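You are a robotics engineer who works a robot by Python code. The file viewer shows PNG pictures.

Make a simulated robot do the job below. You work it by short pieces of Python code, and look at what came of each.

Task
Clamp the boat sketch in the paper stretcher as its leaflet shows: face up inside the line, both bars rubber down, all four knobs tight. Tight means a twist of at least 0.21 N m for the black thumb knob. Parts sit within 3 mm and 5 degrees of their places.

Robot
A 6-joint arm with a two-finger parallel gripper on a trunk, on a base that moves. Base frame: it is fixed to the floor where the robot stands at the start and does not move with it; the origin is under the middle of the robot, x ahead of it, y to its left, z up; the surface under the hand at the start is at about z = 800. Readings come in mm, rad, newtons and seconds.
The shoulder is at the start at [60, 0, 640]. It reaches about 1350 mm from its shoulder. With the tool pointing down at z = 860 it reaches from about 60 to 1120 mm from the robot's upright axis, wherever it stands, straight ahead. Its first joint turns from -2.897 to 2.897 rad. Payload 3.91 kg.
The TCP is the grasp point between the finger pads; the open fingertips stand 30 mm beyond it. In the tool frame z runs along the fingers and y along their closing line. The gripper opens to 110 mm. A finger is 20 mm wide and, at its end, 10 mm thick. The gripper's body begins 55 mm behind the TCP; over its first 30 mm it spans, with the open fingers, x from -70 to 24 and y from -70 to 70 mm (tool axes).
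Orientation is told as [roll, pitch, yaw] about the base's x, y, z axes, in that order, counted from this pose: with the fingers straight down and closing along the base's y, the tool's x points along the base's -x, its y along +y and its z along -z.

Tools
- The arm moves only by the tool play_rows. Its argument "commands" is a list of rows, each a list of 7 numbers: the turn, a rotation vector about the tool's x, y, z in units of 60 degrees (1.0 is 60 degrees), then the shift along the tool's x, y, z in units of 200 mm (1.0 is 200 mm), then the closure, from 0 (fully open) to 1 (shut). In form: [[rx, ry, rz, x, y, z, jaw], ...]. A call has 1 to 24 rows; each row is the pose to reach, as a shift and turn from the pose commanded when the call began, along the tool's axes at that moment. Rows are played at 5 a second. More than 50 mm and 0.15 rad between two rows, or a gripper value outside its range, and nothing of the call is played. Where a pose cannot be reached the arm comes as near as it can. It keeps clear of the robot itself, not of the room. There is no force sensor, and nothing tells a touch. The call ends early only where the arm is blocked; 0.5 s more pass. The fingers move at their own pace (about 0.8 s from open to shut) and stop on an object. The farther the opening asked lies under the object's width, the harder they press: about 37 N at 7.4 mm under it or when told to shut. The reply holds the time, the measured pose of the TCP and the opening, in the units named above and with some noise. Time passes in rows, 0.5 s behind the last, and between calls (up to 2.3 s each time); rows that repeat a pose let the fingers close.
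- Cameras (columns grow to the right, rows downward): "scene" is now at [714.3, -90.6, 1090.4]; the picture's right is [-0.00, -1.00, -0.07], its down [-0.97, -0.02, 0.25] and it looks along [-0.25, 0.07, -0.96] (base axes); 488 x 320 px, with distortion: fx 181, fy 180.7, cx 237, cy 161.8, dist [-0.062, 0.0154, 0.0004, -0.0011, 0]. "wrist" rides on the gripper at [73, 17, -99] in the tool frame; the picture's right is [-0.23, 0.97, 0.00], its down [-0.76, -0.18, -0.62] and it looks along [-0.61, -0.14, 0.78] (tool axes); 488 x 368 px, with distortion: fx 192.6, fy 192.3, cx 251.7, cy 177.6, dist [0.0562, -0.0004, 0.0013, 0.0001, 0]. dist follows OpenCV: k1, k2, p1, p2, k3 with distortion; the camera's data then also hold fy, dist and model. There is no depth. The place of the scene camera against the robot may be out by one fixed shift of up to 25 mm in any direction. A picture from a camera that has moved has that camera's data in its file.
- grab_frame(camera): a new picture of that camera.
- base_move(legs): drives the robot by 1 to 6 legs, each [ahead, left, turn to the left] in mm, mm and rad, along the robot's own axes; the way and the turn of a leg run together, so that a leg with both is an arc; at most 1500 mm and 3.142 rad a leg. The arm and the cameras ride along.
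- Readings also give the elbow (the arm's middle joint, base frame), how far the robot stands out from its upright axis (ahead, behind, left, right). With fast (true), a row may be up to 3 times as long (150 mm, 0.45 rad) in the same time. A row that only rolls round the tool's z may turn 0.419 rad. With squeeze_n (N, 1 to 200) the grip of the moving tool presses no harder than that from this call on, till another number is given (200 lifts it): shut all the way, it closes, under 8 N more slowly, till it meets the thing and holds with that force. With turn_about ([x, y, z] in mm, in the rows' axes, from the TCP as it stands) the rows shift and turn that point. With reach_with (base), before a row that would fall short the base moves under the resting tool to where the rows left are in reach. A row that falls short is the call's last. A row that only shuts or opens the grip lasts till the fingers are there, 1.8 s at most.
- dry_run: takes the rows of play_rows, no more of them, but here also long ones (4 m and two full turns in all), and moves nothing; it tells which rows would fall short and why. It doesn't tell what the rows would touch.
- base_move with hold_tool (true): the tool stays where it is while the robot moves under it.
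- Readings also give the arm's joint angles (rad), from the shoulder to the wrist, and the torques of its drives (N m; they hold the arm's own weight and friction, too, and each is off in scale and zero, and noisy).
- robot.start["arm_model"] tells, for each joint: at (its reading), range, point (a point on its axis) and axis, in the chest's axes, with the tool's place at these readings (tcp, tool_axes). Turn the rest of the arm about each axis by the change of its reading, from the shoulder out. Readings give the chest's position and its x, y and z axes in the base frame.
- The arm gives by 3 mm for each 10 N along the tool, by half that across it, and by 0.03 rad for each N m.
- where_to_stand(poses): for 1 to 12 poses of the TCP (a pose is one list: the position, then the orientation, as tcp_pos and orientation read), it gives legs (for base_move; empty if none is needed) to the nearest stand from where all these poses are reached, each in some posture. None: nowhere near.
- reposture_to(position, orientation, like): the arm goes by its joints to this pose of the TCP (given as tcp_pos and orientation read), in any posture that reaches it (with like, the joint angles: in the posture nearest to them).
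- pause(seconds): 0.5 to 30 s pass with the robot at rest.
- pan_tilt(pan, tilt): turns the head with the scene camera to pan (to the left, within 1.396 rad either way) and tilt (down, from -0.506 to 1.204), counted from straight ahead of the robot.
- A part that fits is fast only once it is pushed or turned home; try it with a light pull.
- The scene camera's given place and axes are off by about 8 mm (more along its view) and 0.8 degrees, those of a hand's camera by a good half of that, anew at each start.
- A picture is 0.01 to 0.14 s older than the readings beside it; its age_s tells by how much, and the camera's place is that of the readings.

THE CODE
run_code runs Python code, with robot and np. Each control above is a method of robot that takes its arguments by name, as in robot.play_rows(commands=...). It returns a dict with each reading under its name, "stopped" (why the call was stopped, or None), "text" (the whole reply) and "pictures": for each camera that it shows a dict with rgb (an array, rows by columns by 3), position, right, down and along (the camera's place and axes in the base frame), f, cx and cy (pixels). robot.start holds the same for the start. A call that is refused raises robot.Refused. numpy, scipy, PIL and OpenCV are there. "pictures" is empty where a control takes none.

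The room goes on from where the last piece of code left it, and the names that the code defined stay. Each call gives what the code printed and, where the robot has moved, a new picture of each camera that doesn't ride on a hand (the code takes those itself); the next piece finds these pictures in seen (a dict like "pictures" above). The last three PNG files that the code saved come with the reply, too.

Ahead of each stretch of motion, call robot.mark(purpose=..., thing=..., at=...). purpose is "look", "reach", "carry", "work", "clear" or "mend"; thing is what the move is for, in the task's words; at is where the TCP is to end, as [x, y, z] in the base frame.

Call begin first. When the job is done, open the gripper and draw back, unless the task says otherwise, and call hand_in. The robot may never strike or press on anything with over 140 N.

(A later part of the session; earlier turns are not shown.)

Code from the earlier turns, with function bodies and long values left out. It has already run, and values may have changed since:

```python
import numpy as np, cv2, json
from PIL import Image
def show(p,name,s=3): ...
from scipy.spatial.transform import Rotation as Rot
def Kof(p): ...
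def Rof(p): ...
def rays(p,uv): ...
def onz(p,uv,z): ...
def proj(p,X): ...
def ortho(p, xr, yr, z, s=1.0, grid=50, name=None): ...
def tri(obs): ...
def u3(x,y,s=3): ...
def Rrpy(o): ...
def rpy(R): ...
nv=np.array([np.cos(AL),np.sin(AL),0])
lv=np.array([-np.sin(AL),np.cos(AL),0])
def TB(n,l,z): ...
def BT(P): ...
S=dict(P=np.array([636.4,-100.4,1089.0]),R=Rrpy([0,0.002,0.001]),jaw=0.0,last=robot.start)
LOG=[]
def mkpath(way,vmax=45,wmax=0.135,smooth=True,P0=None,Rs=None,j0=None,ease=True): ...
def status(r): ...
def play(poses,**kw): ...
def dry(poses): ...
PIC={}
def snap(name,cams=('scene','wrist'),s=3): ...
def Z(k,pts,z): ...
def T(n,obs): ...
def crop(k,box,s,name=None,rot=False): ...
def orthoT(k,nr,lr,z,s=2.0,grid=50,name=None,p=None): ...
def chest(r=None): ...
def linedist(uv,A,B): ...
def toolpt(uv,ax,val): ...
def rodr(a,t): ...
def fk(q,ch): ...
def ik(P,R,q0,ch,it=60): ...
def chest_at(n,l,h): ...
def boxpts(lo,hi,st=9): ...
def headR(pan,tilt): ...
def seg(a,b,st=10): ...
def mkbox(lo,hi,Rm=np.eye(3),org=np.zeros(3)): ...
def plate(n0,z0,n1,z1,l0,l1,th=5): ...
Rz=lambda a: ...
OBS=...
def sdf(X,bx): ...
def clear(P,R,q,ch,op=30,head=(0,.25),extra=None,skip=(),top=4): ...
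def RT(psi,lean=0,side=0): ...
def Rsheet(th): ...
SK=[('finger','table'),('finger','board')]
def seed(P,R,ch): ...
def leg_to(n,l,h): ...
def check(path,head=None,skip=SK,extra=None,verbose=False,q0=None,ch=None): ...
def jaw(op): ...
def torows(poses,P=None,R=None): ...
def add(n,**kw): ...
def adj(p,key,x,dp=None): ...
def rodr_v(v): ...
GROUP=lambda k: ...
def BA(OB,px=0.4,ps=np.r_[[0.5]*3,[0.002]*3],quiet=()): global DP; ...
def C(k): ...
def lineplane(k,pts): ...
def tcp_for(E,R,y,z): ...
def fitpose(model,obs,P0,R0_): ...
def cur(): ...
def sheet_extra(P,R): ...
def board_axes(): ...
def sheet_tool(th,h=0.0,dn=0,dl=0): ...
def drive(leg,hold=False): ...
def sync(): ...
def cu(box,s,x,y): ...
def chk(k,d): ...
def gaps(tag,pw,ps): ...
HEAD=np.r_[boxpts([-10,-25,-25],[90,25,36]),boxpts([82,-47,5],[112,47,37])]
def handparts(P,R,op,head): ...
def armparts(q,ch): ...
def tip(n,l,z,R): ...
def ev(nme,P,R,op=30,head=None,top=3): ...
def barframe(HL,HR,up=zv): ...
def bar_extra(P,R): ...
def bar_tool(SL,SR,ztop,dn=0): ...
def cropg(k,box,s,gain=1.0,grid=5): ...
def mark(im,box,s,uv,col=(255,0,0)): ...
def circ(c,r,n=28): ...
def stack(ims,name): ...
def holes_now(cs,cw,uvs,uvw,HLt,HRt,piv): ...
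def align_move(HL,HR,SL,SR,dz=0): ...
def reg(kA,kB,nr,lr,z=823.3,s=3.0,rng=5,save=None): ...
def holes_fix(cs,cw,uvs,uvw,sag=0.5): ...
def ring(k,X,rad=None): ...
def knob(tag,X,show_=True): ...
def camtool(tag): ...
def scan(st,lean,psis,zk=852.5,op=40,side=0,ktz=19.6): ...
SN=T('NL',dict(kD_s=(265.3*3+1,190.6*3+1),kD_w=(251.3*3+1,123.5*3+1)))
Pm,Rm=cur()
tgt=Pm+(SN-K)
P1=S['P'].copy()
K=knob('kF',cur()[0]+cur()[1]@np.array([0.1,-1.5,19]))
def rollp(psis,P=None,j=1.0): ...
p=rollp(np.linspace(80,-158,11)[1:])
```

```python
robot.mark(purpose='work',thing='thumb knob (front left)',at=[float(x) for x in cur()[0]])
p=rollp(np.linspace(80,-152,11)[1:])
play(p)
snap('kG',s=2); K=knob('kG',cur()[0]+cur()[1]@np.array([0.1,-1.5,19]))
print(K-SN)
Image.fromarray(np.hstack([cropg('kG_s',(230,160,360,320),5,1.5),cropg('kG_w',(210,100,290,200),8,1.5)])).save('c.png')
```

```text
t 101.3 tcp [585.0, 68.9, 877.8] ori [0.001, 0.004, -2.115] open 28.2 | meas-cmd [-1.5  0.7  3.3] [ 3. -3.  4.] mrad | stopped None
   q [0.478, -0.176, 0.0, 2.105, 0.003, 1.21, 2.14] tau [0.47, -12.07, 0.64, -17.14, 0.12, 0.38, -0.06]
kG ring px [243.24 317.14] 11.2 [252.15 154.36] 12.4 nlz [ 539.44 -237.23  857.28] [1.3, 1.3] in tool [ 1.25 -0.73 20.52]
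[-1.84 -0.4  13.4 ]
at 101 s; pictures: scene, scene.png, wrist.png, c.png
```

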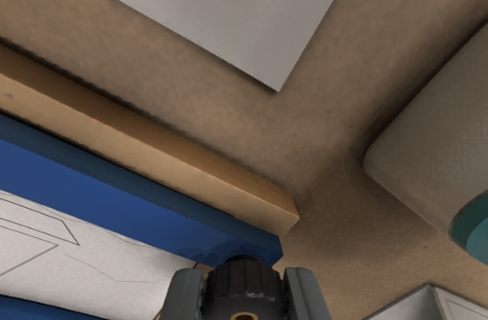

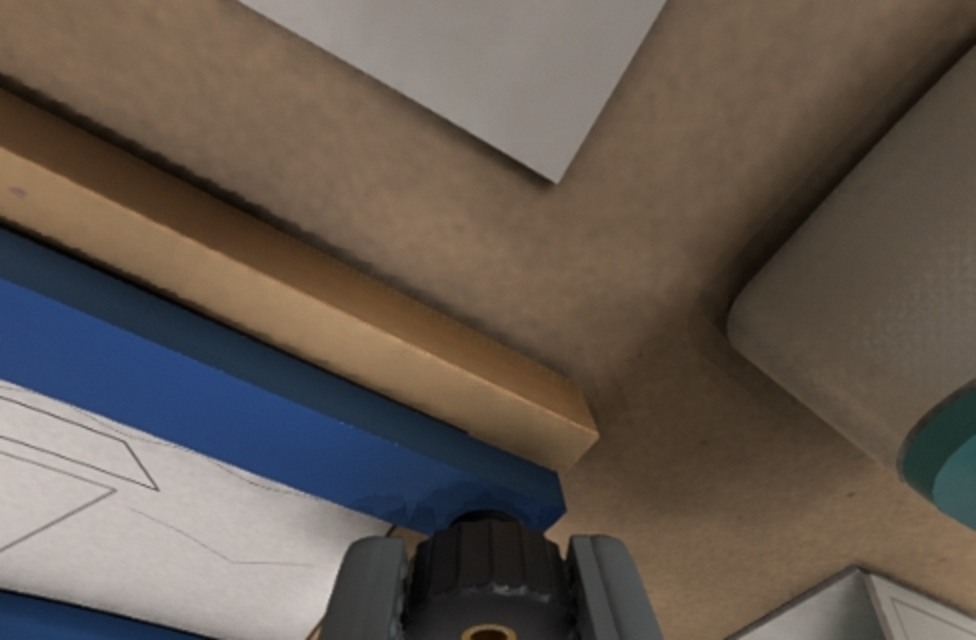

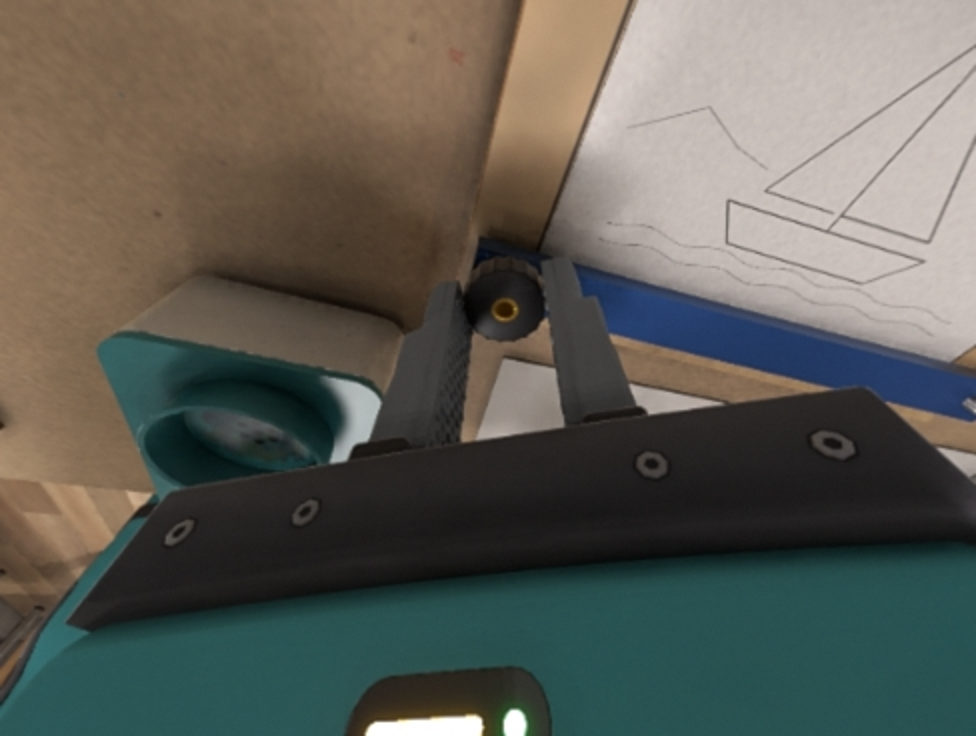

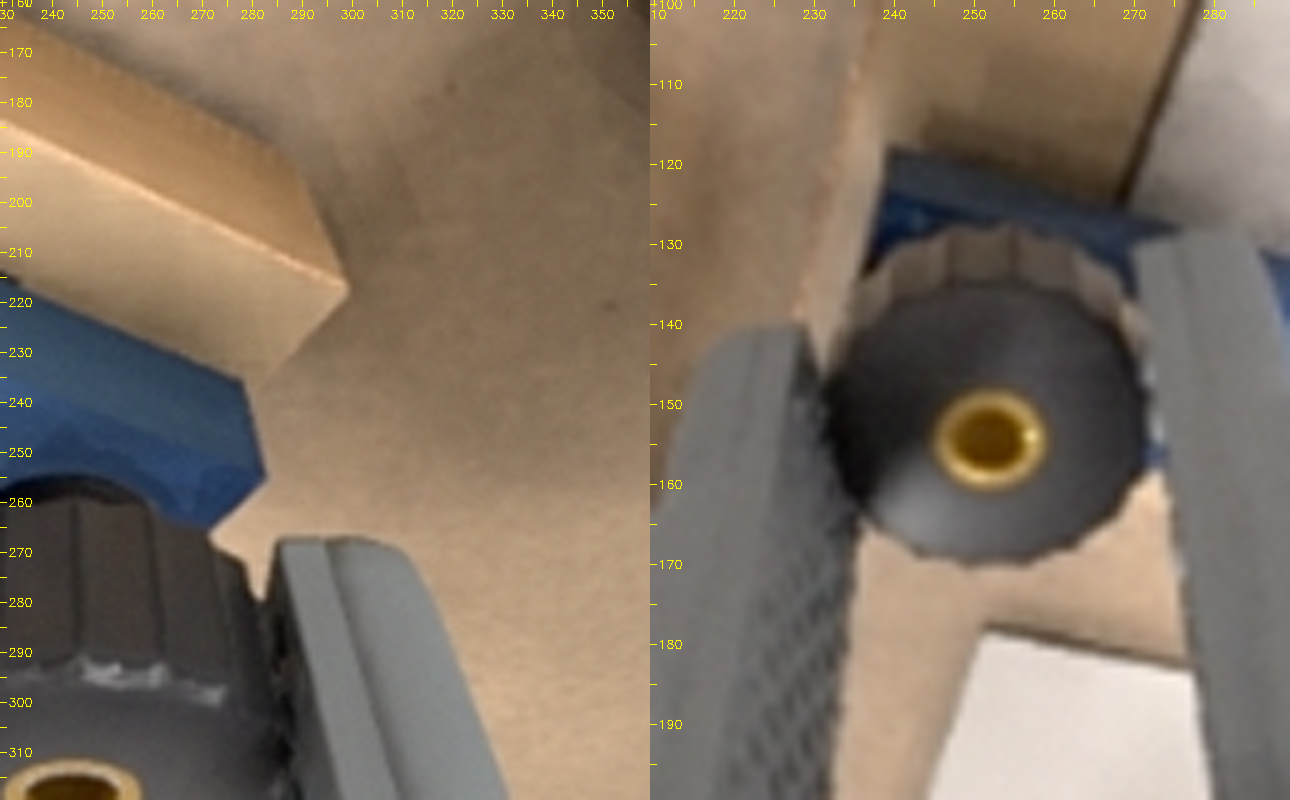

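```python
print(LOG[-1]['text']); print(LOG[-2]['text'])
for k in ('kF_s','kG_s'):
    p=PIC[k]; Pm=np.array(p['reading']['tcp_pos']); Rm=Rrpy(p['reading']['orientation'])
    print(k,Rm.T@(np.array(p['position'])-Pm), Rm.T@np.array(p['along']), Rm.T@np.array(p['right']), p.get('age_s'))
snap('kH',s=2)
print(OBS['leaf1'],OBS['ribL'],OBS['fount'],OBS['cup'],OBS['bottle'])
```

```text
t: 101.3
tcp_pos: [585.0, 68.9, 877.8]
orientation: [0.001, 0.004, -2.115]
opening: 28.2
joint angles: [0.478, -0.176, 0.0, 2.105, 0.003, 1.21, 2.14]
joint torques: [0.47, -12.07, 0.64, -17.14, 0.12, 0.38, -0.06]
elbow: [57.7, 55.5, 1233.9]
joints allow a turn about the tool's z of: [0.873, -5.061]
robot x, y, heading: [63.2, 26.3, 0.507]
stands out: [577.0, 305.0, 305.0, 305.0]
chest position: [115.2, 57.2, 639.2]
chest axes: [[0.8758, 0.4827, -0.0016], [-0.4827, 0.8758, 0.0005], [0.0017, 0.0003, 1.0]]
head pan, tilt: [-0.002, 0.449]
t: 98.8
tcp_pos: [585.3, 70.4, 878.4]
orientation: [0.001, -0.003, 1.926]
opening: 28.3
joint angles: [0.476, -0.176, 0.0, 2.103, 0.003, 1.215, -1.901]
joint torques: [0.35, -12.07, 0.26, -15.99, 0.2, 0.7, -0.07]
elbow: [57.7, 55.5, 1233.9]
joints allow a turn about the tool's z of: [4.887, -1.047]
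robot x, y, heading: [63.2, 26.3, 0.507]
stands out: [546.0, 305.0, 305.0, 314.0]
chest position: [115.3, 57.2, 639.2]
chest axes: [[0.8758, 0.4827, -0.0018], [-0.4827, 0.8758, 0.0005], [0.0018, 0.0004, 1.0]]
head pan, tilt: [-0.002, 0.449]
kF_s [-53.04  -0.25  -5.94] [ 0.43 -0.    0.9 ] [-0. -1. -0.] 0.067
kG_s [-52.27  -0.26  -5.61] [ 0.43 -0.    0.9 ] [ 0. -1. -0.] 0.093
(array([ 360.65, -466.  ,  932.73]), array([[ 0.86,  0.  ,  0.51],
       [ 0.  ,  1.  ,  0.  ],
       [-0.51,  0.  ,  0.86]]), array([  2.5 , 211.  , 150.84])) (array([ 423.77, -340.  ,  879.29]), array([[ 0.85,  0.  , -0.53],
       [ 0.  ,  1.  ,  0.  ],
       [ 0.53,  0.  ,  0.85]]), array([ 1.5 ,  5.  , 90.05])) (array([ 396. , -140.5,  831. ]), array([[1., 0., 0.],
       [0., 1., 0.],
       [0., 0., 1.]]), array([101. ,  62.5,  31. ])) (array([ 435. , -137.5,  879. ]), array([[1., 0., 0.],
       [0., 1., 0.],
       [0., 0., 1.]]), array([50. , 47.5, 19. ])) (array([ 335. , -133.5,  926. ]), array([[1., 0., 0.],
       [0., 1., 0.],
       [0., 0., 1.]]), array([37. , 38.5, 66. ]))
at 101 s; pictures: scene.png, wrist.png
```

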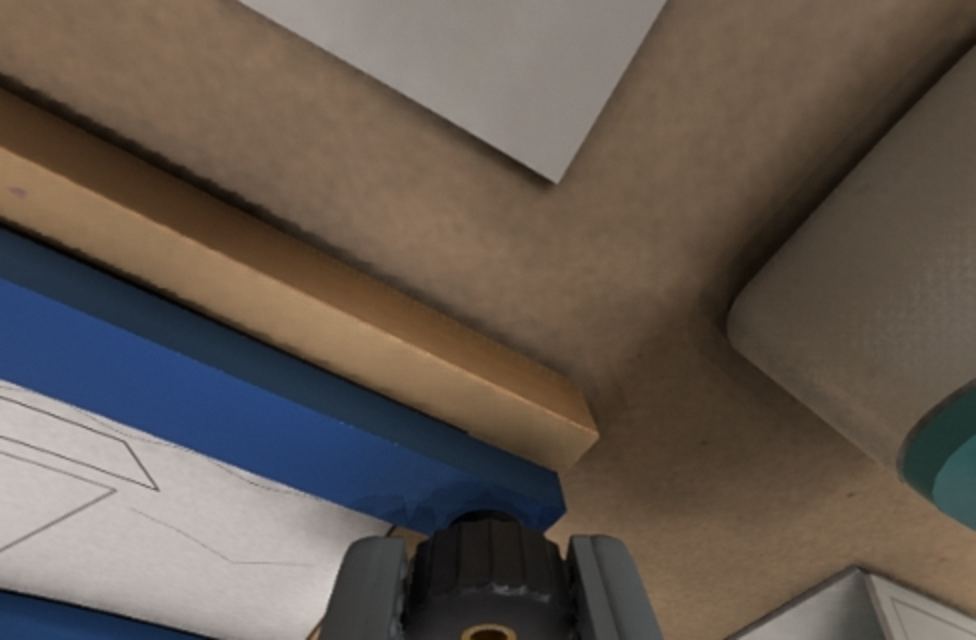

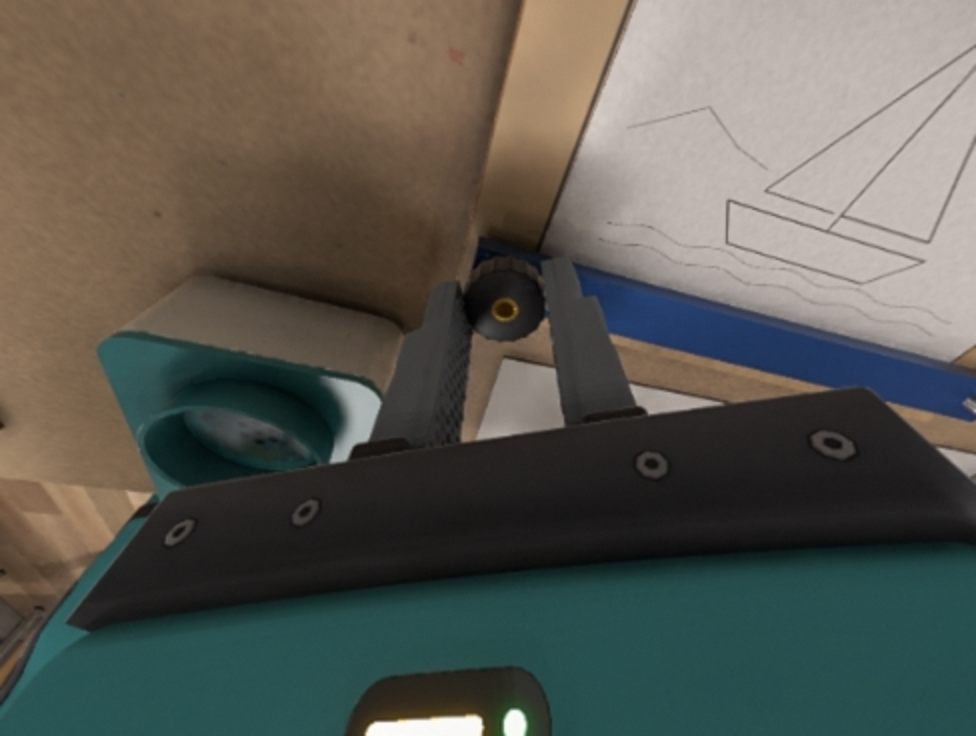

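```python
print(HEAD.min(0),HEAD.max(0))
q=np.array(S['last']['joint angles']); ch=chest()
for a in [140,130,120,110,100,90,80,-140,-150,-160,-170]:
    P=S['P']+[0,0,-2.5]; R=RT(a); q,ok=seed(P,R,ch)
    print(a,ok,q[-1],clear(P,R,q,ch,op=38,head=(0,.45),skip=[('finger',o) for o in ('bar1','bar2','board','sNL')],top=3))
```

```text
[-10. -47. -25.] [112.  47.  37.]
140 True -2.951629048382975 [(0, 'head', 'cup'), (21, 'head', 'fount'), (35, 'fore', 'leaf1')]
130 True -2.7771090472668645 [(0, 'head', 'cup'), (21, 'head', 'fount'), (35, 'fore', 'leaf1')]
120 True -2.602590914391127 [(-1, 'head', 'cup'), (21, 'head', 'fount'), (35, 'fore', 'leaf1')]
110 True -2.4280656199932364 [(-4, 'head', 'cup'), (21, 'head', 'fount'), (35, 'fore', 'leaf1')]
100 True -2.2535583905122767 [(-5, 'head', 'cup'), (21, 'head', 'fount'), (34, 'finger', 'fount')]
90 True -2.079042995359128 [(8, 'head', 'cup'), (21, 'head', 'fount'), (29, 'finger', 'fount')]
80 True -1.9045274483071113 [(16, 'head', 'cup'), (23, 'head', 'fount'), (24, 'finger', 'fount')]
-140 True 1.9352985290622433 [(21, 'finger', 'fount'), (24, 'head', 'leaf1'), (35, 'fore', 'leaf1')]
-150 True 2.1098408030775406 [(16, 'head', 'leaf1'), (20, 'finger', 'fount'), (35, 'fore', 'leaf1')]
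-160 True 2.2843804792924622 [(12, 'head', 'leaf1'), (23, 'finger', 'fount'), (26, 'head', 'cup')]
-170 True 2.4589046520379245 [(13, 'head', 'leaf1'), (17, 'head', 'cup'), (21, 'head', 'fount')]
at 101 s; pictures: none, as the robot has not moved
```

```python
def kz(tag):
    """knob ring from the wrist camera alone, on the tool's axis plane + both cameras when the ring is whole"""
    Pm,Rm=cur(); X=Pm+Rm@np.array([1.2,-0.8,20.]); return knob(tag,X)
def stroke(a0,a1,P,op=38,sq=13,step=23.5):
    n=int(np.ceil(abs(a1-a0)/step)); Pn=S['P'].copy()
    cur_psi=np.degrees(np.arctan2(*( [(-S['R'][:,0])@lv,(-S['R'][:,0])@nv])))
    nb=int(np.ceil(abs(a0-cur_psi)/step))
    p=[(Pn,S['R'],jaw(op))]
    p+=[(Pn+(P-Pn)*0,RT(a),jaw(op)) for a in np.linspace(cur_psi,a0,nb+1)[1:]]
    p+=[(Pn,RT(a0),1.0)]
    p+=[(Pn,RT(a),1.0) for a in np.linspace(a0,a1,n+1)[1:]]
    return play(p,squeeze_n=sq)
print(np.degrees(np.arctan2((-S['R'][:,0])@lv,(-S['R'][:,0])@nv)))
r=stroke(80,-154,S['P'])
snap('kI',s=2); K=kz('kI')
Image.fromarray(np.hstack([cropg('kI_s',(180,200,310,320),6,1.5),cropg('kI_w',(210,100,290,190),8,1.5)])).save('c.png')
```

```text
-152.0
t 107.5 tcp [585.6, 69.6, 874.8] ori [0.0, 0.001, -2.15] open 28.2 | meas-cmd [-0.9  1.4  0.3] [ 1. -1.  4.] mrad | stopped None
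   q [0.476, -0.176, 0.0, 2.108, 0.002, 1.206, 2.18] tau [0.3, -16.56, 0.12, -20.21, 0.09, 0.29, -0.1]
Traceback (most recent call last):
  File "code87", line 15, in <module>
    snap('kI',s=2); K=kz('kI')
                      ~~^^^^^^
  File "code87", line 3, in kz
    Pm,Rm=cur(); X=Pm+Rm@np.array([1.2,-0.8,20.]); return knob(tag,X)
                                                          ~~~~^^^^^^^
  File "code76", line 14, in knob
    a,b=ring(tag+'_s',X),ring(tag+'_w',X); Y,e=tri([(C(tag+'_s'),a[0]),(C(tag+'_w'),b[0])]); Pm,Rm=cur()
                                                                 ~^^^
TypeError: 'NoneType' object is not subscriptable
at 107 s; pictures: scene, scene.png, wrist.png
```

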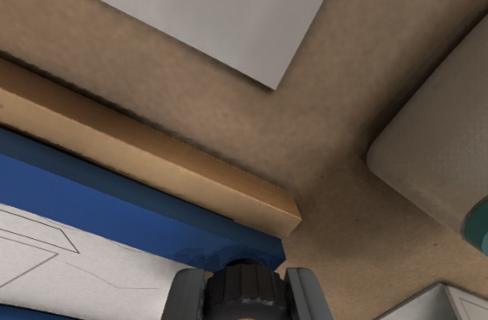

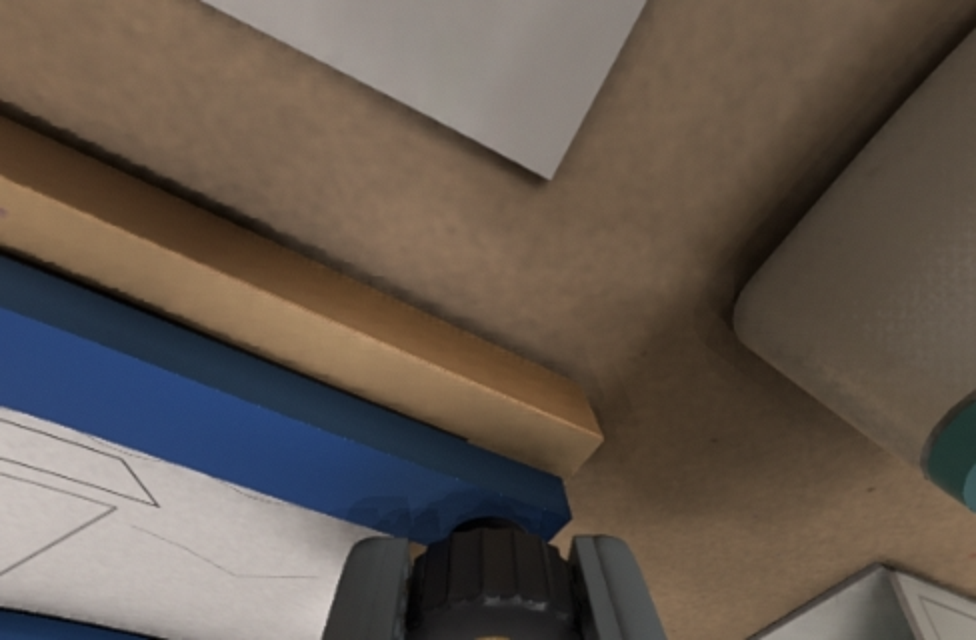

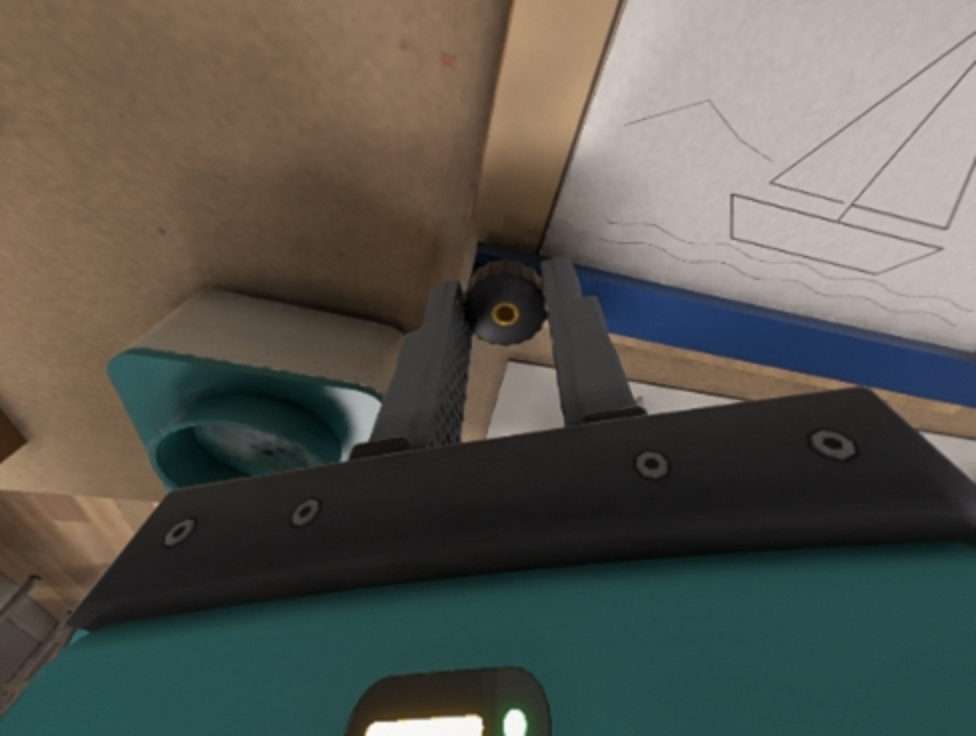

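```python
def psi_of(R): 
    return np.degrees(np.arctan2((-R[:,0])@lv,(-R[:,0])@nv))
def back(a_from,a_to,op=38,sq=13,step=23.5):
    nb=int(np.ceil(abs(a_to-a_from)/step)); Pn=S['P'].copy()
    p=[(Pn,S['R'],jaw(op))]+[(Pn,RT(a),jaw(op)) for a in np.linspace(a_from,a_to,nb+1)[1:]]+[(Pn,RT(a_to),1.0)]
    return p
def fwd(a0,a1,step=23.5):
    n=int(np.ceil(abs(a1-a0)/step)); return [(S['P'].copy(),RT(a),1.0) for a in np.linspace(a0,a1,n+1)[1:]]
play(back(-154,80),squeeze_n=13)
snap('kJ',s=0); K=kz('kJ')
play(fwd(80,-154))
snap('kK',s=0)
Image.fromarray(np.hstack([cropg('kJ_s',(230,170,360,320),5,1.5),cropg('kK_s',(180,200,310,320),6,1.5)])).save('c.png')
```

```text
t 111.7 tcp [585.4, 69.4, 875.3] ori [-0.002, -0.005, 1.932] open 28.7 | meas-cmd [-1.1  1.2  0.8] [ 5. -0.  2.] mrad | stopped None
   q [0.478, -0.176, 0.0, 2.107, 0.005, 1.208, -1.909] tau [1.85, -14.72, -0.25, -18.74, -0.36, 0.59, -0.05]
kJ ring px [291.87 287.68] 24.0 [252.2  156.04] 12.7 nlz [ 540.8  -238.34  857.04] [0.6, 0.6] in tool [-0.1  -1.54 18.27]
t 114.3 tcp [585.3, 69.3, 874.7] ori [0.001, 0.005, -2.156] open 28.7 | meas-cmd [-1.2  1.1  0.2] [ 4. -4. -2.] mrad | stopped None
   q [0.478, -0.178, 0.0, 2.108, 0.003, 1.204, 2.182] tau [2.99, -16.89, 0.34, -20.27, -0.67, 0.67, -0.02]
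Traceback (most recent call last):
  File "code88", line 13, in <module>
    Image.fromarray(np.hstack([cropg('kJ_s',(230,170,360,320),5,1.5),cropg('kK_s',(180,200,310,320),6,1.5)])).save('c.png')
                    ~~~~~~~~~^^^^^^^^^^^^^^^^^^^^^^^^^^^^^^^^^^^^^^^^^^^^^^^^^^^^^^^^^^^^^^^^^^^^^^^^^^^^^^^
ValueError: all the input array dimensions except for the concatenation axis must match exactly, but along dimension 0, the array at index 0 has size 750 and the array at index 1 has size 720
at 114 s; pictures: scene
```

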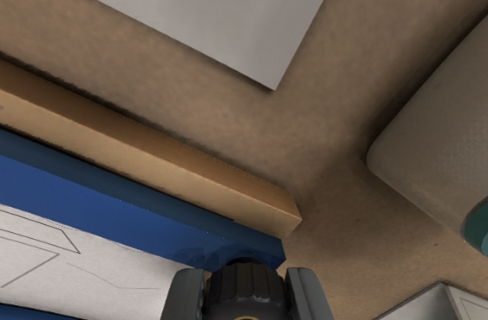

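```python
def hs(ims,name):
    h=max(i.shape[0] for i in ims); Image.fromarray(np.hstack([np.pad(i,((0,h-i.shape[0]),(0,0),(0,0))) for i in ims])).save(name)
ims=[cropg('kI_s',(200,225,290,320),4,1.6),cropg('kK_s',(200,225,290,320),4,1.6)]
NST=3
for i in range(3):
    r=play(back(-154,80)+fwd(80,-154),squeeze_n=13); NST+=1
    snap('kL%d'%NST,s=0); ims.append(cropg('kL%d_s'%NST,(200,225,290,320),4,1.6))
    print(NST,ring('kL%d_w'%NST,cur()[0]+cur()[1]@np.array([1.2,-0.8,19.])))
    if r['stopped'] or r['joint torques'][-1]>0.09: break
hs(ims,'c.png'); show(PIC['kL%d_w'%NST],'wrist.png',2)
```

```text
t 120.3 tcp [585.6, 69.8, 874.7] ori [-0.001, 0.003, -2.154] open 29.0 | meas-cmd [-0.9  1.6  0.2] [ 3. -1. -0.] mrad | stopped None
   q [0.476, -0.176, 0.0, 2.108, 0.003, 1.204, 2.182] tau [2.35, -16.51, 0.22, -20.58, -0.11, 0.57, -0.39]
4 (array([252.12, 155.91]), np.float64(12.080773270584462))
t 126.5 tcp [585.7, 69.8, 874.9] ori [0.0, 0.009, -2.157] open 28.9 | meas-cmd [-0.8  1.6  0.4] [ 8. -5. -3.] mrad | stopped None
   q [0.478, -0.178, 0.0, 2.108, 0.009, 1.203, 2.18] tau [2.12, -16.5, 0.3, -20.08, -0.48, 0.92, -0.14]
5 (array([252.44, 155.18]), np.float64(12.167739552243697))
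t 132.9 tcp [585.3, 69.1, 874.6] ori [-0.004, 0.005, -2.156] open 28.3 | meas-cmd [-1.2  0.9  0.1] [ 6.  1. -2.] mrad | stopped None
   q [0.478, -0.175, 0.0, 2.108, 0.007, 1.206, 2.178] tau [-0.2, -15.05, 0.32, -19.18, 0.22, 0.4, 0.02]
6 (array([252.12, 154.14]), np.float64(12.283276682185287))
at 133 s; pictures: scene, c.png, wrist.png
```

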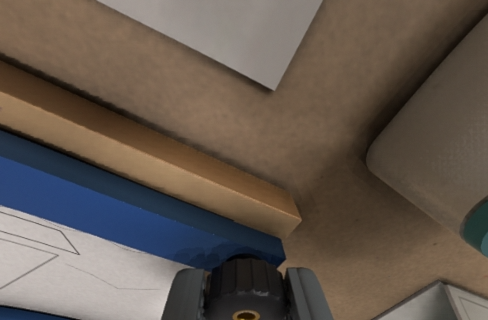

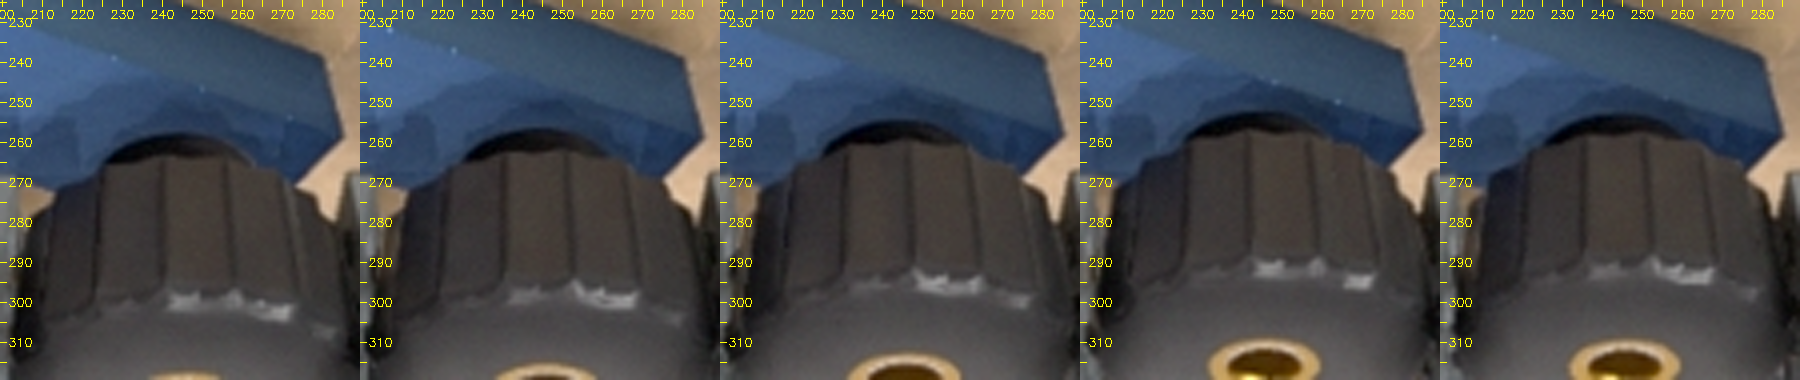

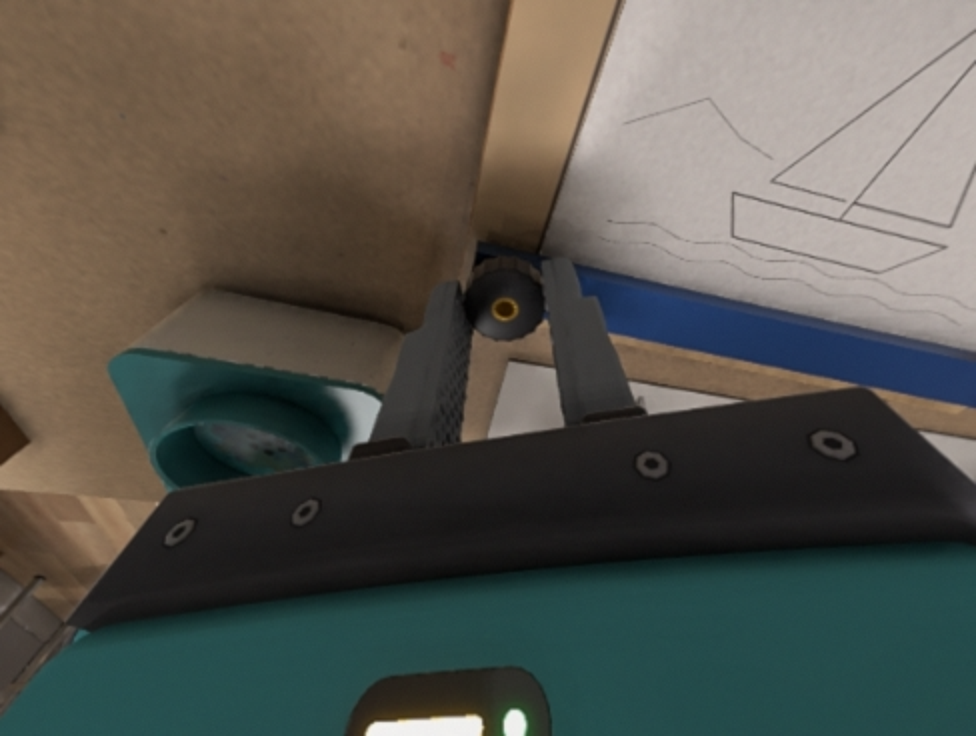

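```python
for i in range(3):
    g=robot.grab_frame(camera='wrist'); print({k:v for k,v in g.items() if k not in('pictures',)})
print([ (round(r['t'],1), r['joint torques'][-1]) for r in LOG[-40:]])
```

```text
{'stopped': None, 'text': 'taken', 'taken': ''}
{'stopped': None, 'text': 'taken', 'taken': ''}
{'stopped': None, 'text': 'taken', 'taken': ''}
[(37.0, -0.17), (40.3, -0.2), (43.6, -0.18), (44.6, -0.1), (45.4, -0.13), (47.0, -0.03), (49.1, -0.22), (51.9, -0.11), (56.6, -0.01), (59.2, -0.08), (60.2, 0.07), (63.3, -0.07), (64.5, 0.01), (66.2, -0.1), (68.9, -0.14), (69.9, -0.04), (71.3, -0.28), (72.3, -0.04), (74.5, -0.09), (76.7, -0.06), (78.4, -0.09), (79.7, -0.13), (81.6, -0.07), (84.0, -0.04), (85.0, -0.17), (86.1, -0.17), (87.0, 0.05), (88.6, -0.15), (92.8, -0.06), (94.6, -0.1), (97.2, -0.12), (98.0, -0.01), (98.8, -0.07), (101.3, -0.06), (107.5, -0.1), (111.7, -0.05), (114.3, -0.02), (120.3, -0.39), (126.5, -0.14), (132.9, 0.02)]
at 133 s; pictures: none, as the robot has not moved
```

```python
def lag(r): 
    Rm=Rrpy(r['orientation']); return Rot.from_matrix(S['R'].T@Rm).as_rotvec()[2]*1000
for i in range(2):
    r=play(back(-154,80)+fwd(80,-154),squeeze_n=13); NST+=1
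    snap('kL%d'%NST,s=0); ims.append(cropg('kL%d_s'%NST,(200,225,290,320),4,1.6))
    print(NST,'lag',lag(r),'q6',r['joint angles'][-1],ring('kL%d_w'%NST,cur()[0]+cur()[1]@np.array([1.2,-0.8,19.])))
    if r['stopped'] or r['joint torques'][-1]>0.09 or r['joint angles'][-1]<2.175: break
hs(ims[-4:],'c.png'); show(PIC['kL%d_w'%NST],'wrist.png',2)
```

```text
t 139.1 tcp [585.2, 69.3, 875.1] ori [0.001, 0.001, -2.149] open 28.6 | meas-cmd [-1.3  1.1  0.6] [ 0. -1.  5.] mrad | stopped None
   q [0.476, -0.176, 0.0, 2.108, 0.003, 1.206, 2.173] tau [1.43, -13.91, 0.23, -18.48, 0.13, 0.46, 0.05]
7 lag -4.73579617161933 q6 2.173 (array([252.19, 153.4 ]), np.float64(12.208546359233765))
at 139 s; pictures: scene, c.png, wrist.png
```

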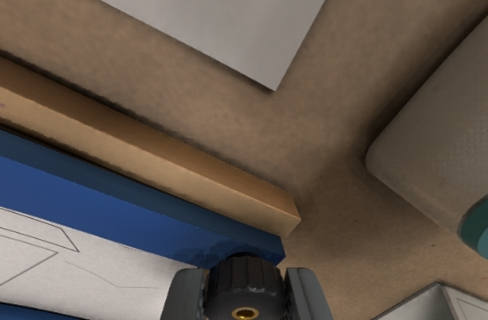

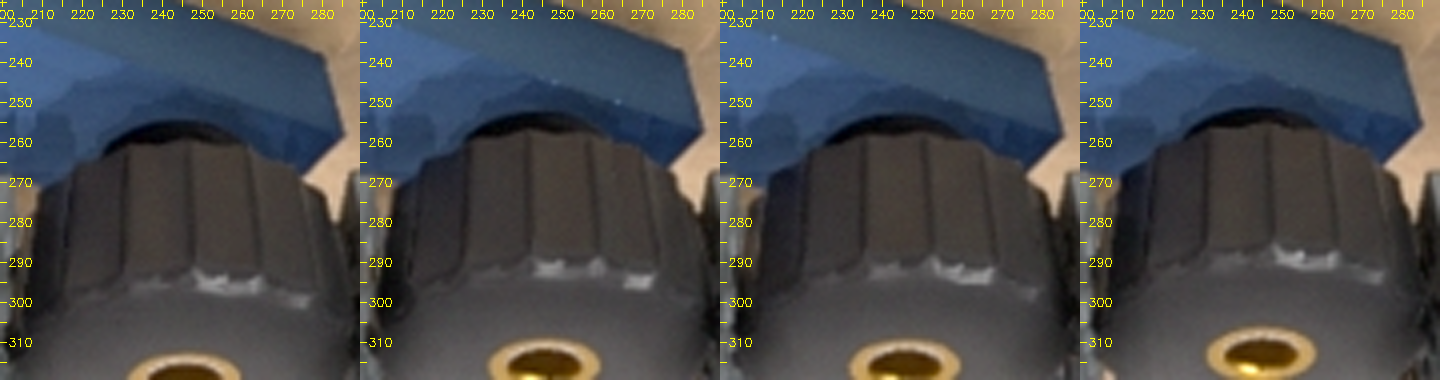

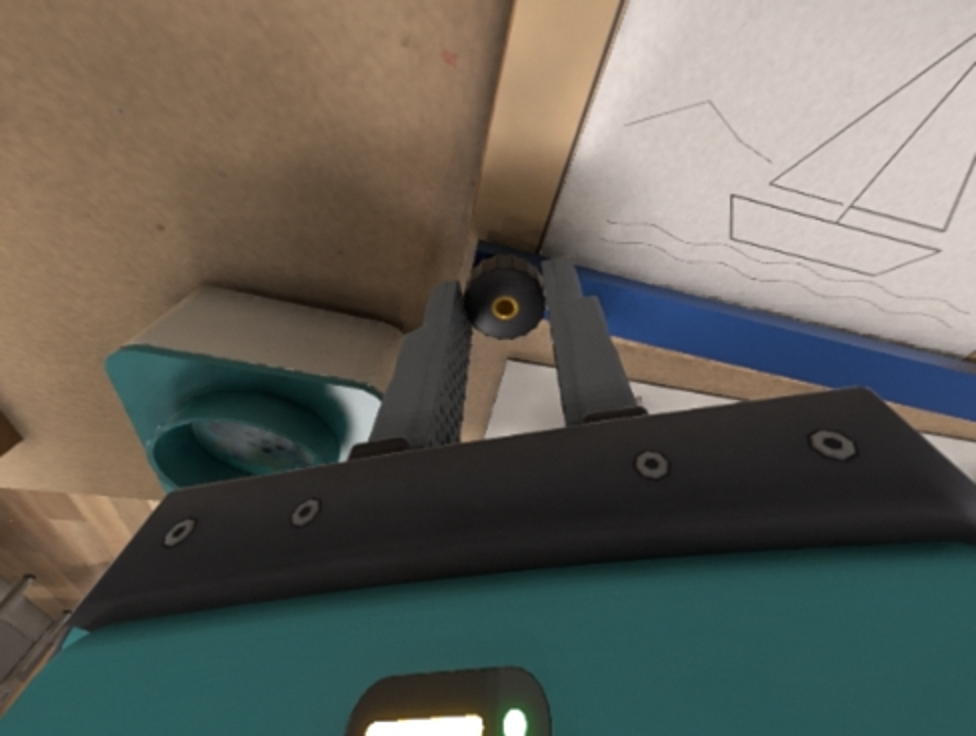

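```python
def avg(n=3):
    out=[]
    for i in range(n):
        r=robot.pause(seconds=0.5); LOG.append(r); S['last']=r
        out.append((r['joint torques'][-1],r['joint angles'][-1],lag(r),r['opening']))
    out=np.array(out); print('tau6',out[:,0],'mean-zero %.2f'%(out[:,0].mean()+0.10),'q6',np.round(out[:,1],3).tolist(),'lag',out[:,2],'open',out[:,3]); return out
o=avg(3)
```

```text
tau6 [-0.05 -0.06  0.03] mean-zero 0.07 q6 [2.175, 2.173, 2.173] lag [-4.74 -4.74 -4.74] open [28.5 28.5 28.5]
at 141 s; pictures: scene
```

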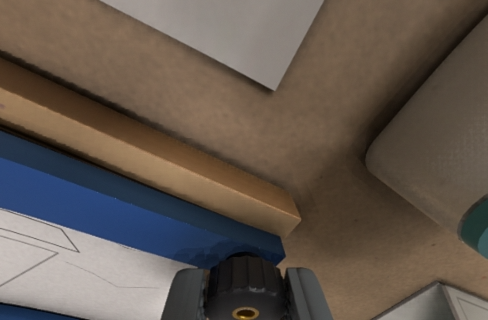

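```python
def q6cmd():
    q,ok=ik(S['P'],S['R'],np.array(S['last']['joint angles']),chest()); return q[-1]
def rep(r): print('   psi %.0f tau6 %.2f lag %.1f dq6 %.1f open %.1f'%(psi_of(S['R']),r['joint torques'][-1]+0.1,lag(r),(r['joint angles'][-1]-q6cmd())*1000,r['opening']))
r=play(back(-154,80)+fwd(80,20,step=20),squeeze_n=13); NST+=1; rep(r)
snap('kM',s=2)
hs([cropg('kM_s',(200,170,360,320),5,1.6),cropg('kM_w',(210,100,290,190),8,1.5)],'c.png')
```

```text
t 146.2 tcp [585.2, 69.8, 875.3] ori [0.002, -0.008, 0.887] open 28.5 | meas-cmd [-1.3  1.6  0.8] [ 7. -4.  4.] mrad | stopped None
   q [0.478, -0.176, 0.0, 2.108, 0.007, 1.204, -0.864] tau [2.5, -13.91, -0.45, -19.69, -0.37, 0.2, -0.05]
   psi 20 tau6 0.05 lag -3.9 dq6 -5.7 open 28.5
at 146 s; pictures: scene, scene.png, wrist.png, c.png
```

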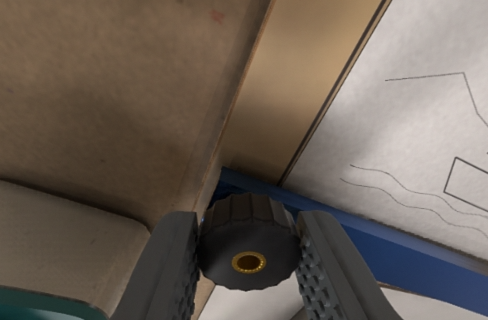

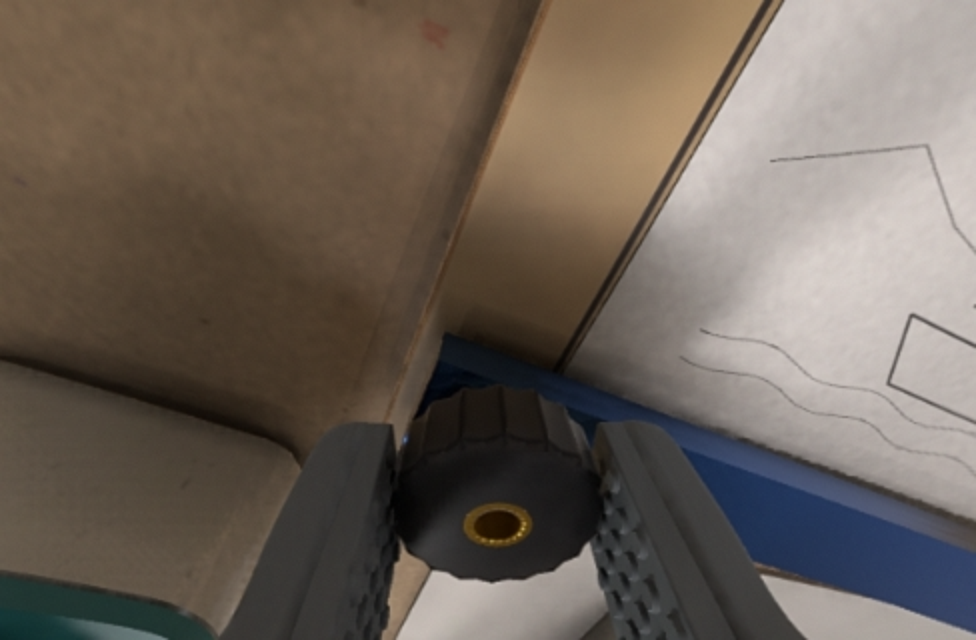

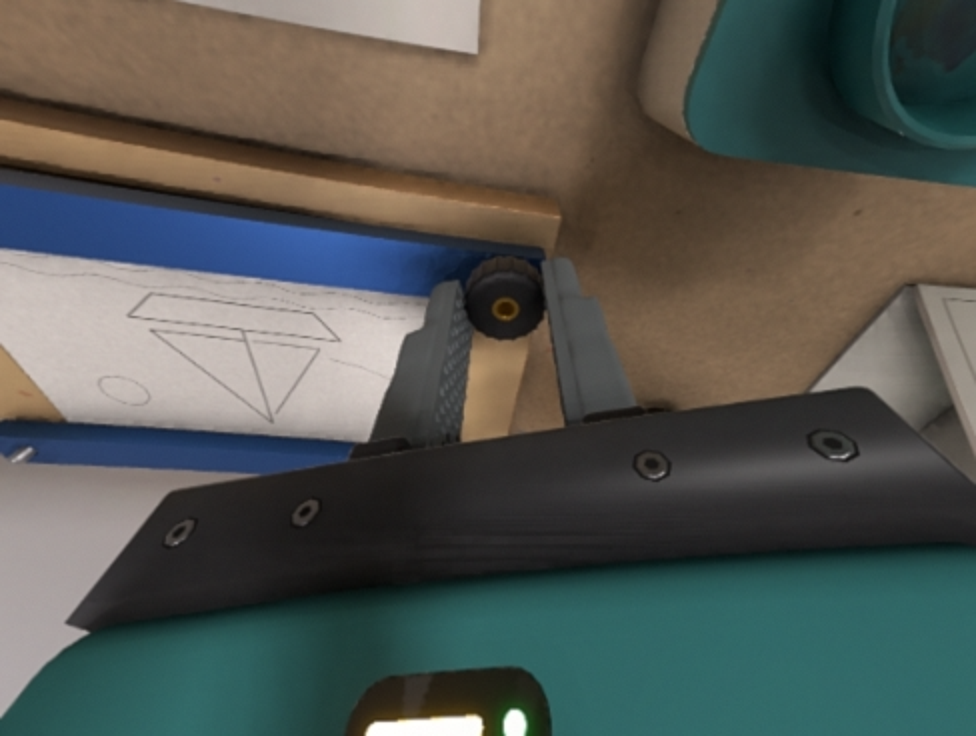

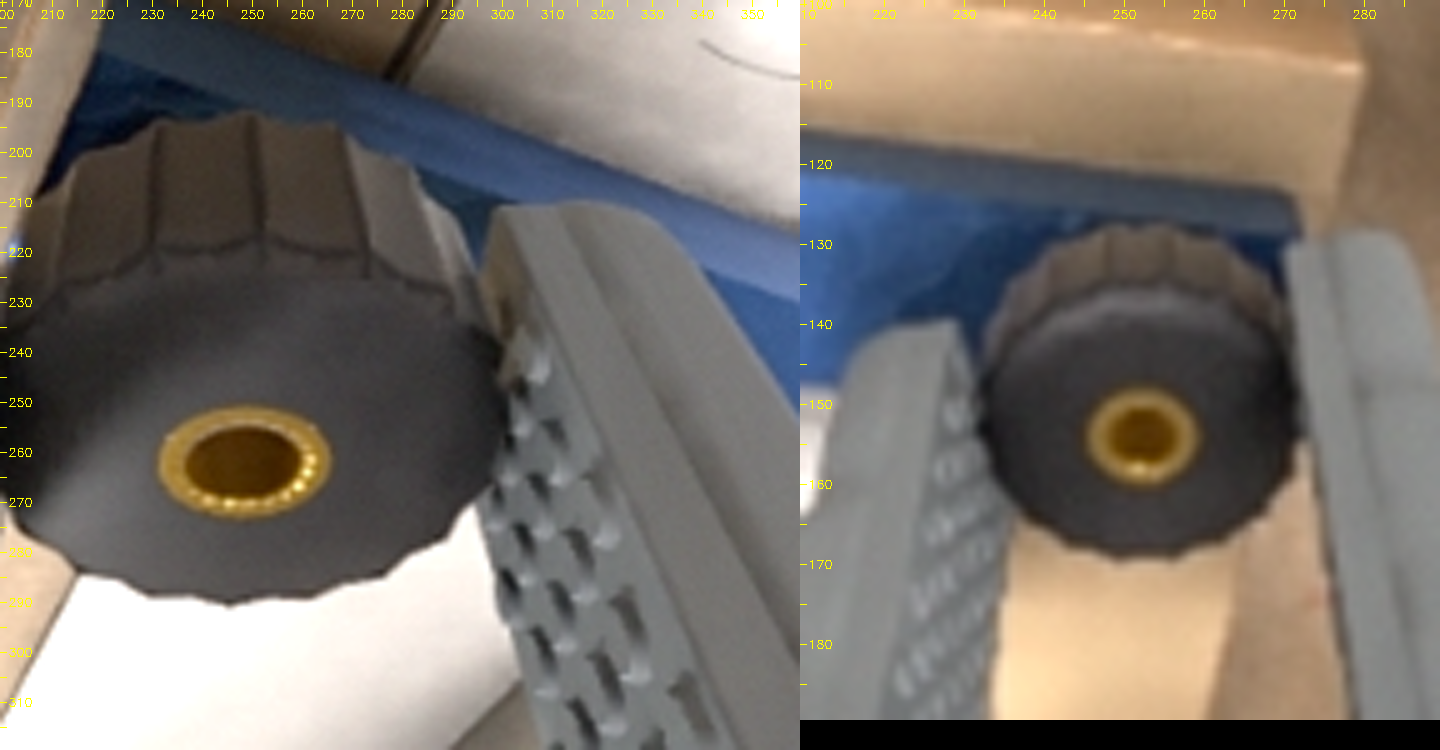

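```python
W=[cropg('kM_w',(225,118,280,175),8,1.8)]
for a0,a1 in [(20,-67),(-67,-154)]:
    r=play(fwd(a0,a1)); rep(r); snap('kN%d'%a1,s=0); W.append(cropg('kN%d_w'%a1,(225,118,280,175),8,1.8))
    if r['joint torques'][-1]+0.1>0.22 or lag(r)<-9: break
hs(W,'c.png'); show(PIC['kN%d_w'%a1],'wrist.png',2)
```

```text
t 147.6 tcp [585.8, 71.7, 875.4] ori [0.007, 0.0, -0.635] open 29.0 | meas-cmd [-0.7  3.5  0.9] [ 6. -4.  0.] mrad | stopped None
   q [0.476, -0.176, 0.0, 2.108, 0.005, 1.204, 0.66] tau [3.27, -15.5, -0.17, -18.93, -0.54, 0.42, -0.01]
   psi -67 tau6 0.09 lag -0.3 dq6 -0.2 open 29.0
t 148.9 tcp [585.6, 70.2, 874.9] ori [-0.002, -0.001, -2.147] open 28.4 | meas-cmd [-0.9  2.   0.4] [0. 2. 7.] mrad | stopped None
   q [0.478, -0.175, 0.0, 2.107, 0.003, 1.21, 2.175] tau [2.13, -14.19, -0.11, -19.89, -0.21, -0.52, 0.15]
   psi -154 tau6 0.25 lag -6.7 dq6 -4.2 open 28.4
at 149 s; pictures: scene, c.png, wrist.png
```

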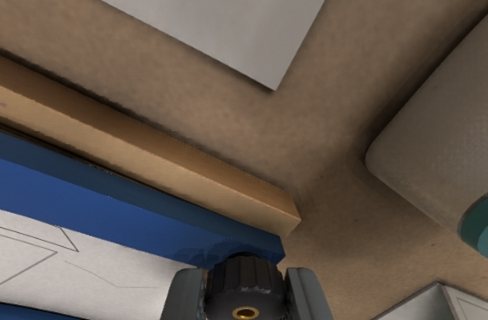

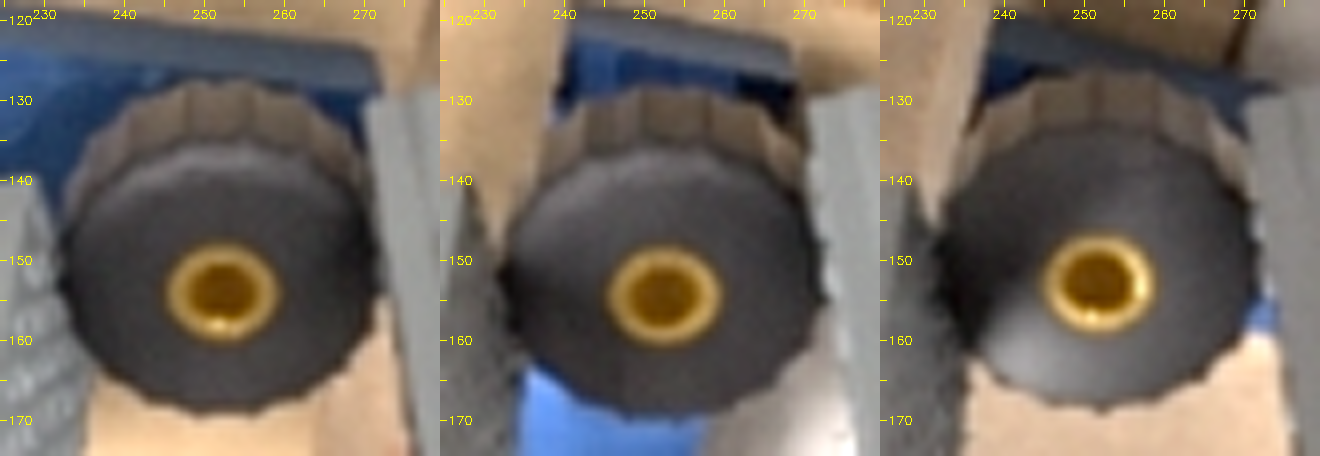

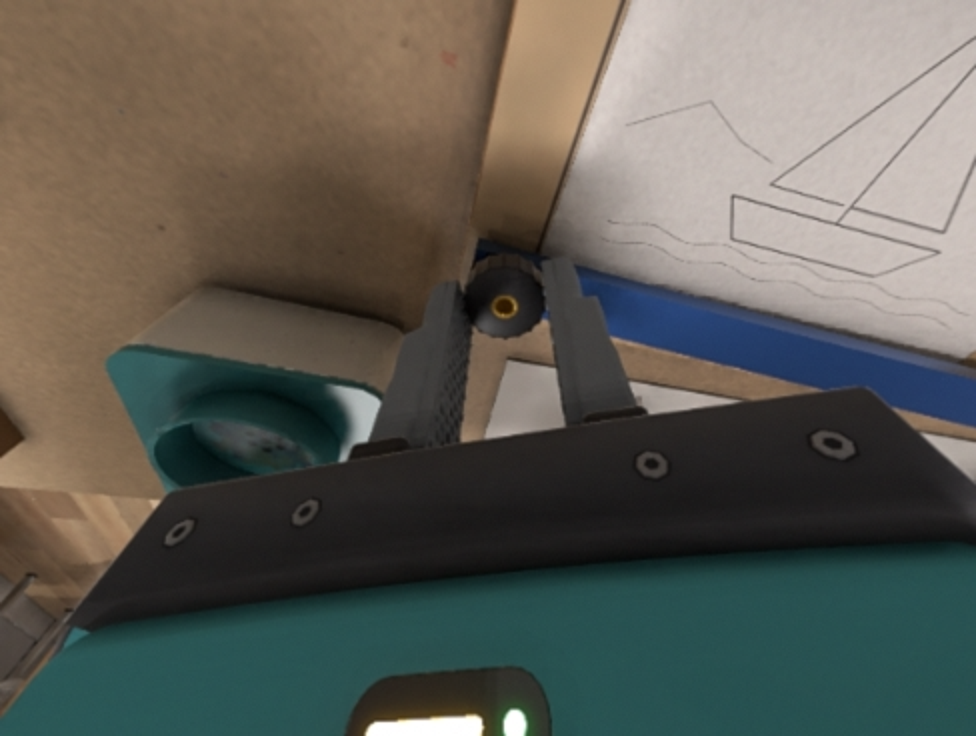

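```python
hs([cropg(k,(200,225,290,320),5,1.8) for k in ('kL5_s','kL6_s','kL7_s','kN-154_s')],'c.png')
for k in ('kI','kK','kL4','kL5','kL6','kL7','kN-154'):
    X=np.array(PIC[k+'_w']['reading']['tcp_pos'])+Rrpy(PIC[k+'_w']['reading']['orientation'])@np.array([1.2,-0.8,19.])
    a=ring(k+'_s',X); b=ring(k+'_w',X); print(k,PIC[k+'_w']['reading']['tcp_pos'],a,b)
```

```text
kI [585.6, 69.6, 874.8] None (array([252.2 , 156.61]), np.float64(12.322086499845234))
kK [585.3, 69.3, 874.7] (array([246.69, 318.8 ]), np.float64(3.523362819972964)) (array([252.25, 155.74]), np.float64(12.33338302575895))
kL4 [585.6, 69.8, 874.7] (array([246.02, 317.63]), np.float64(9.033642513979029)) (array([252.12, 155.91]), np.float64(12.080773270584462))
kL5 [585.7, 69.8, 874.9] (array([245.63, 315.92]), np.float64(14.517607702009391)) (array([252.44, 155.18]), np.float64(12.167739552243697))
kL6 [585.3, 69.1, 874.6] (array([245.72, 316.19]), np.float64(13.95585402649035)) (array([252.12, 154.14]), np.float64(12.283276682185287))
kL7 [585.2, 69.3, 875.1] (array([244.7, 314.6]), np.float64(15.938979826527103)) (array([252.19, 153.4 ]), np.float64(12.208546359233765))
kN-154 [585.6, 70.2, 874.9] (array([245.12, 314.39]), np.float64(15.826246923729906)) (array([251.69, 153.09]), np.float64(12.006439509924839))
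at 149 s; pictures: c.png
```

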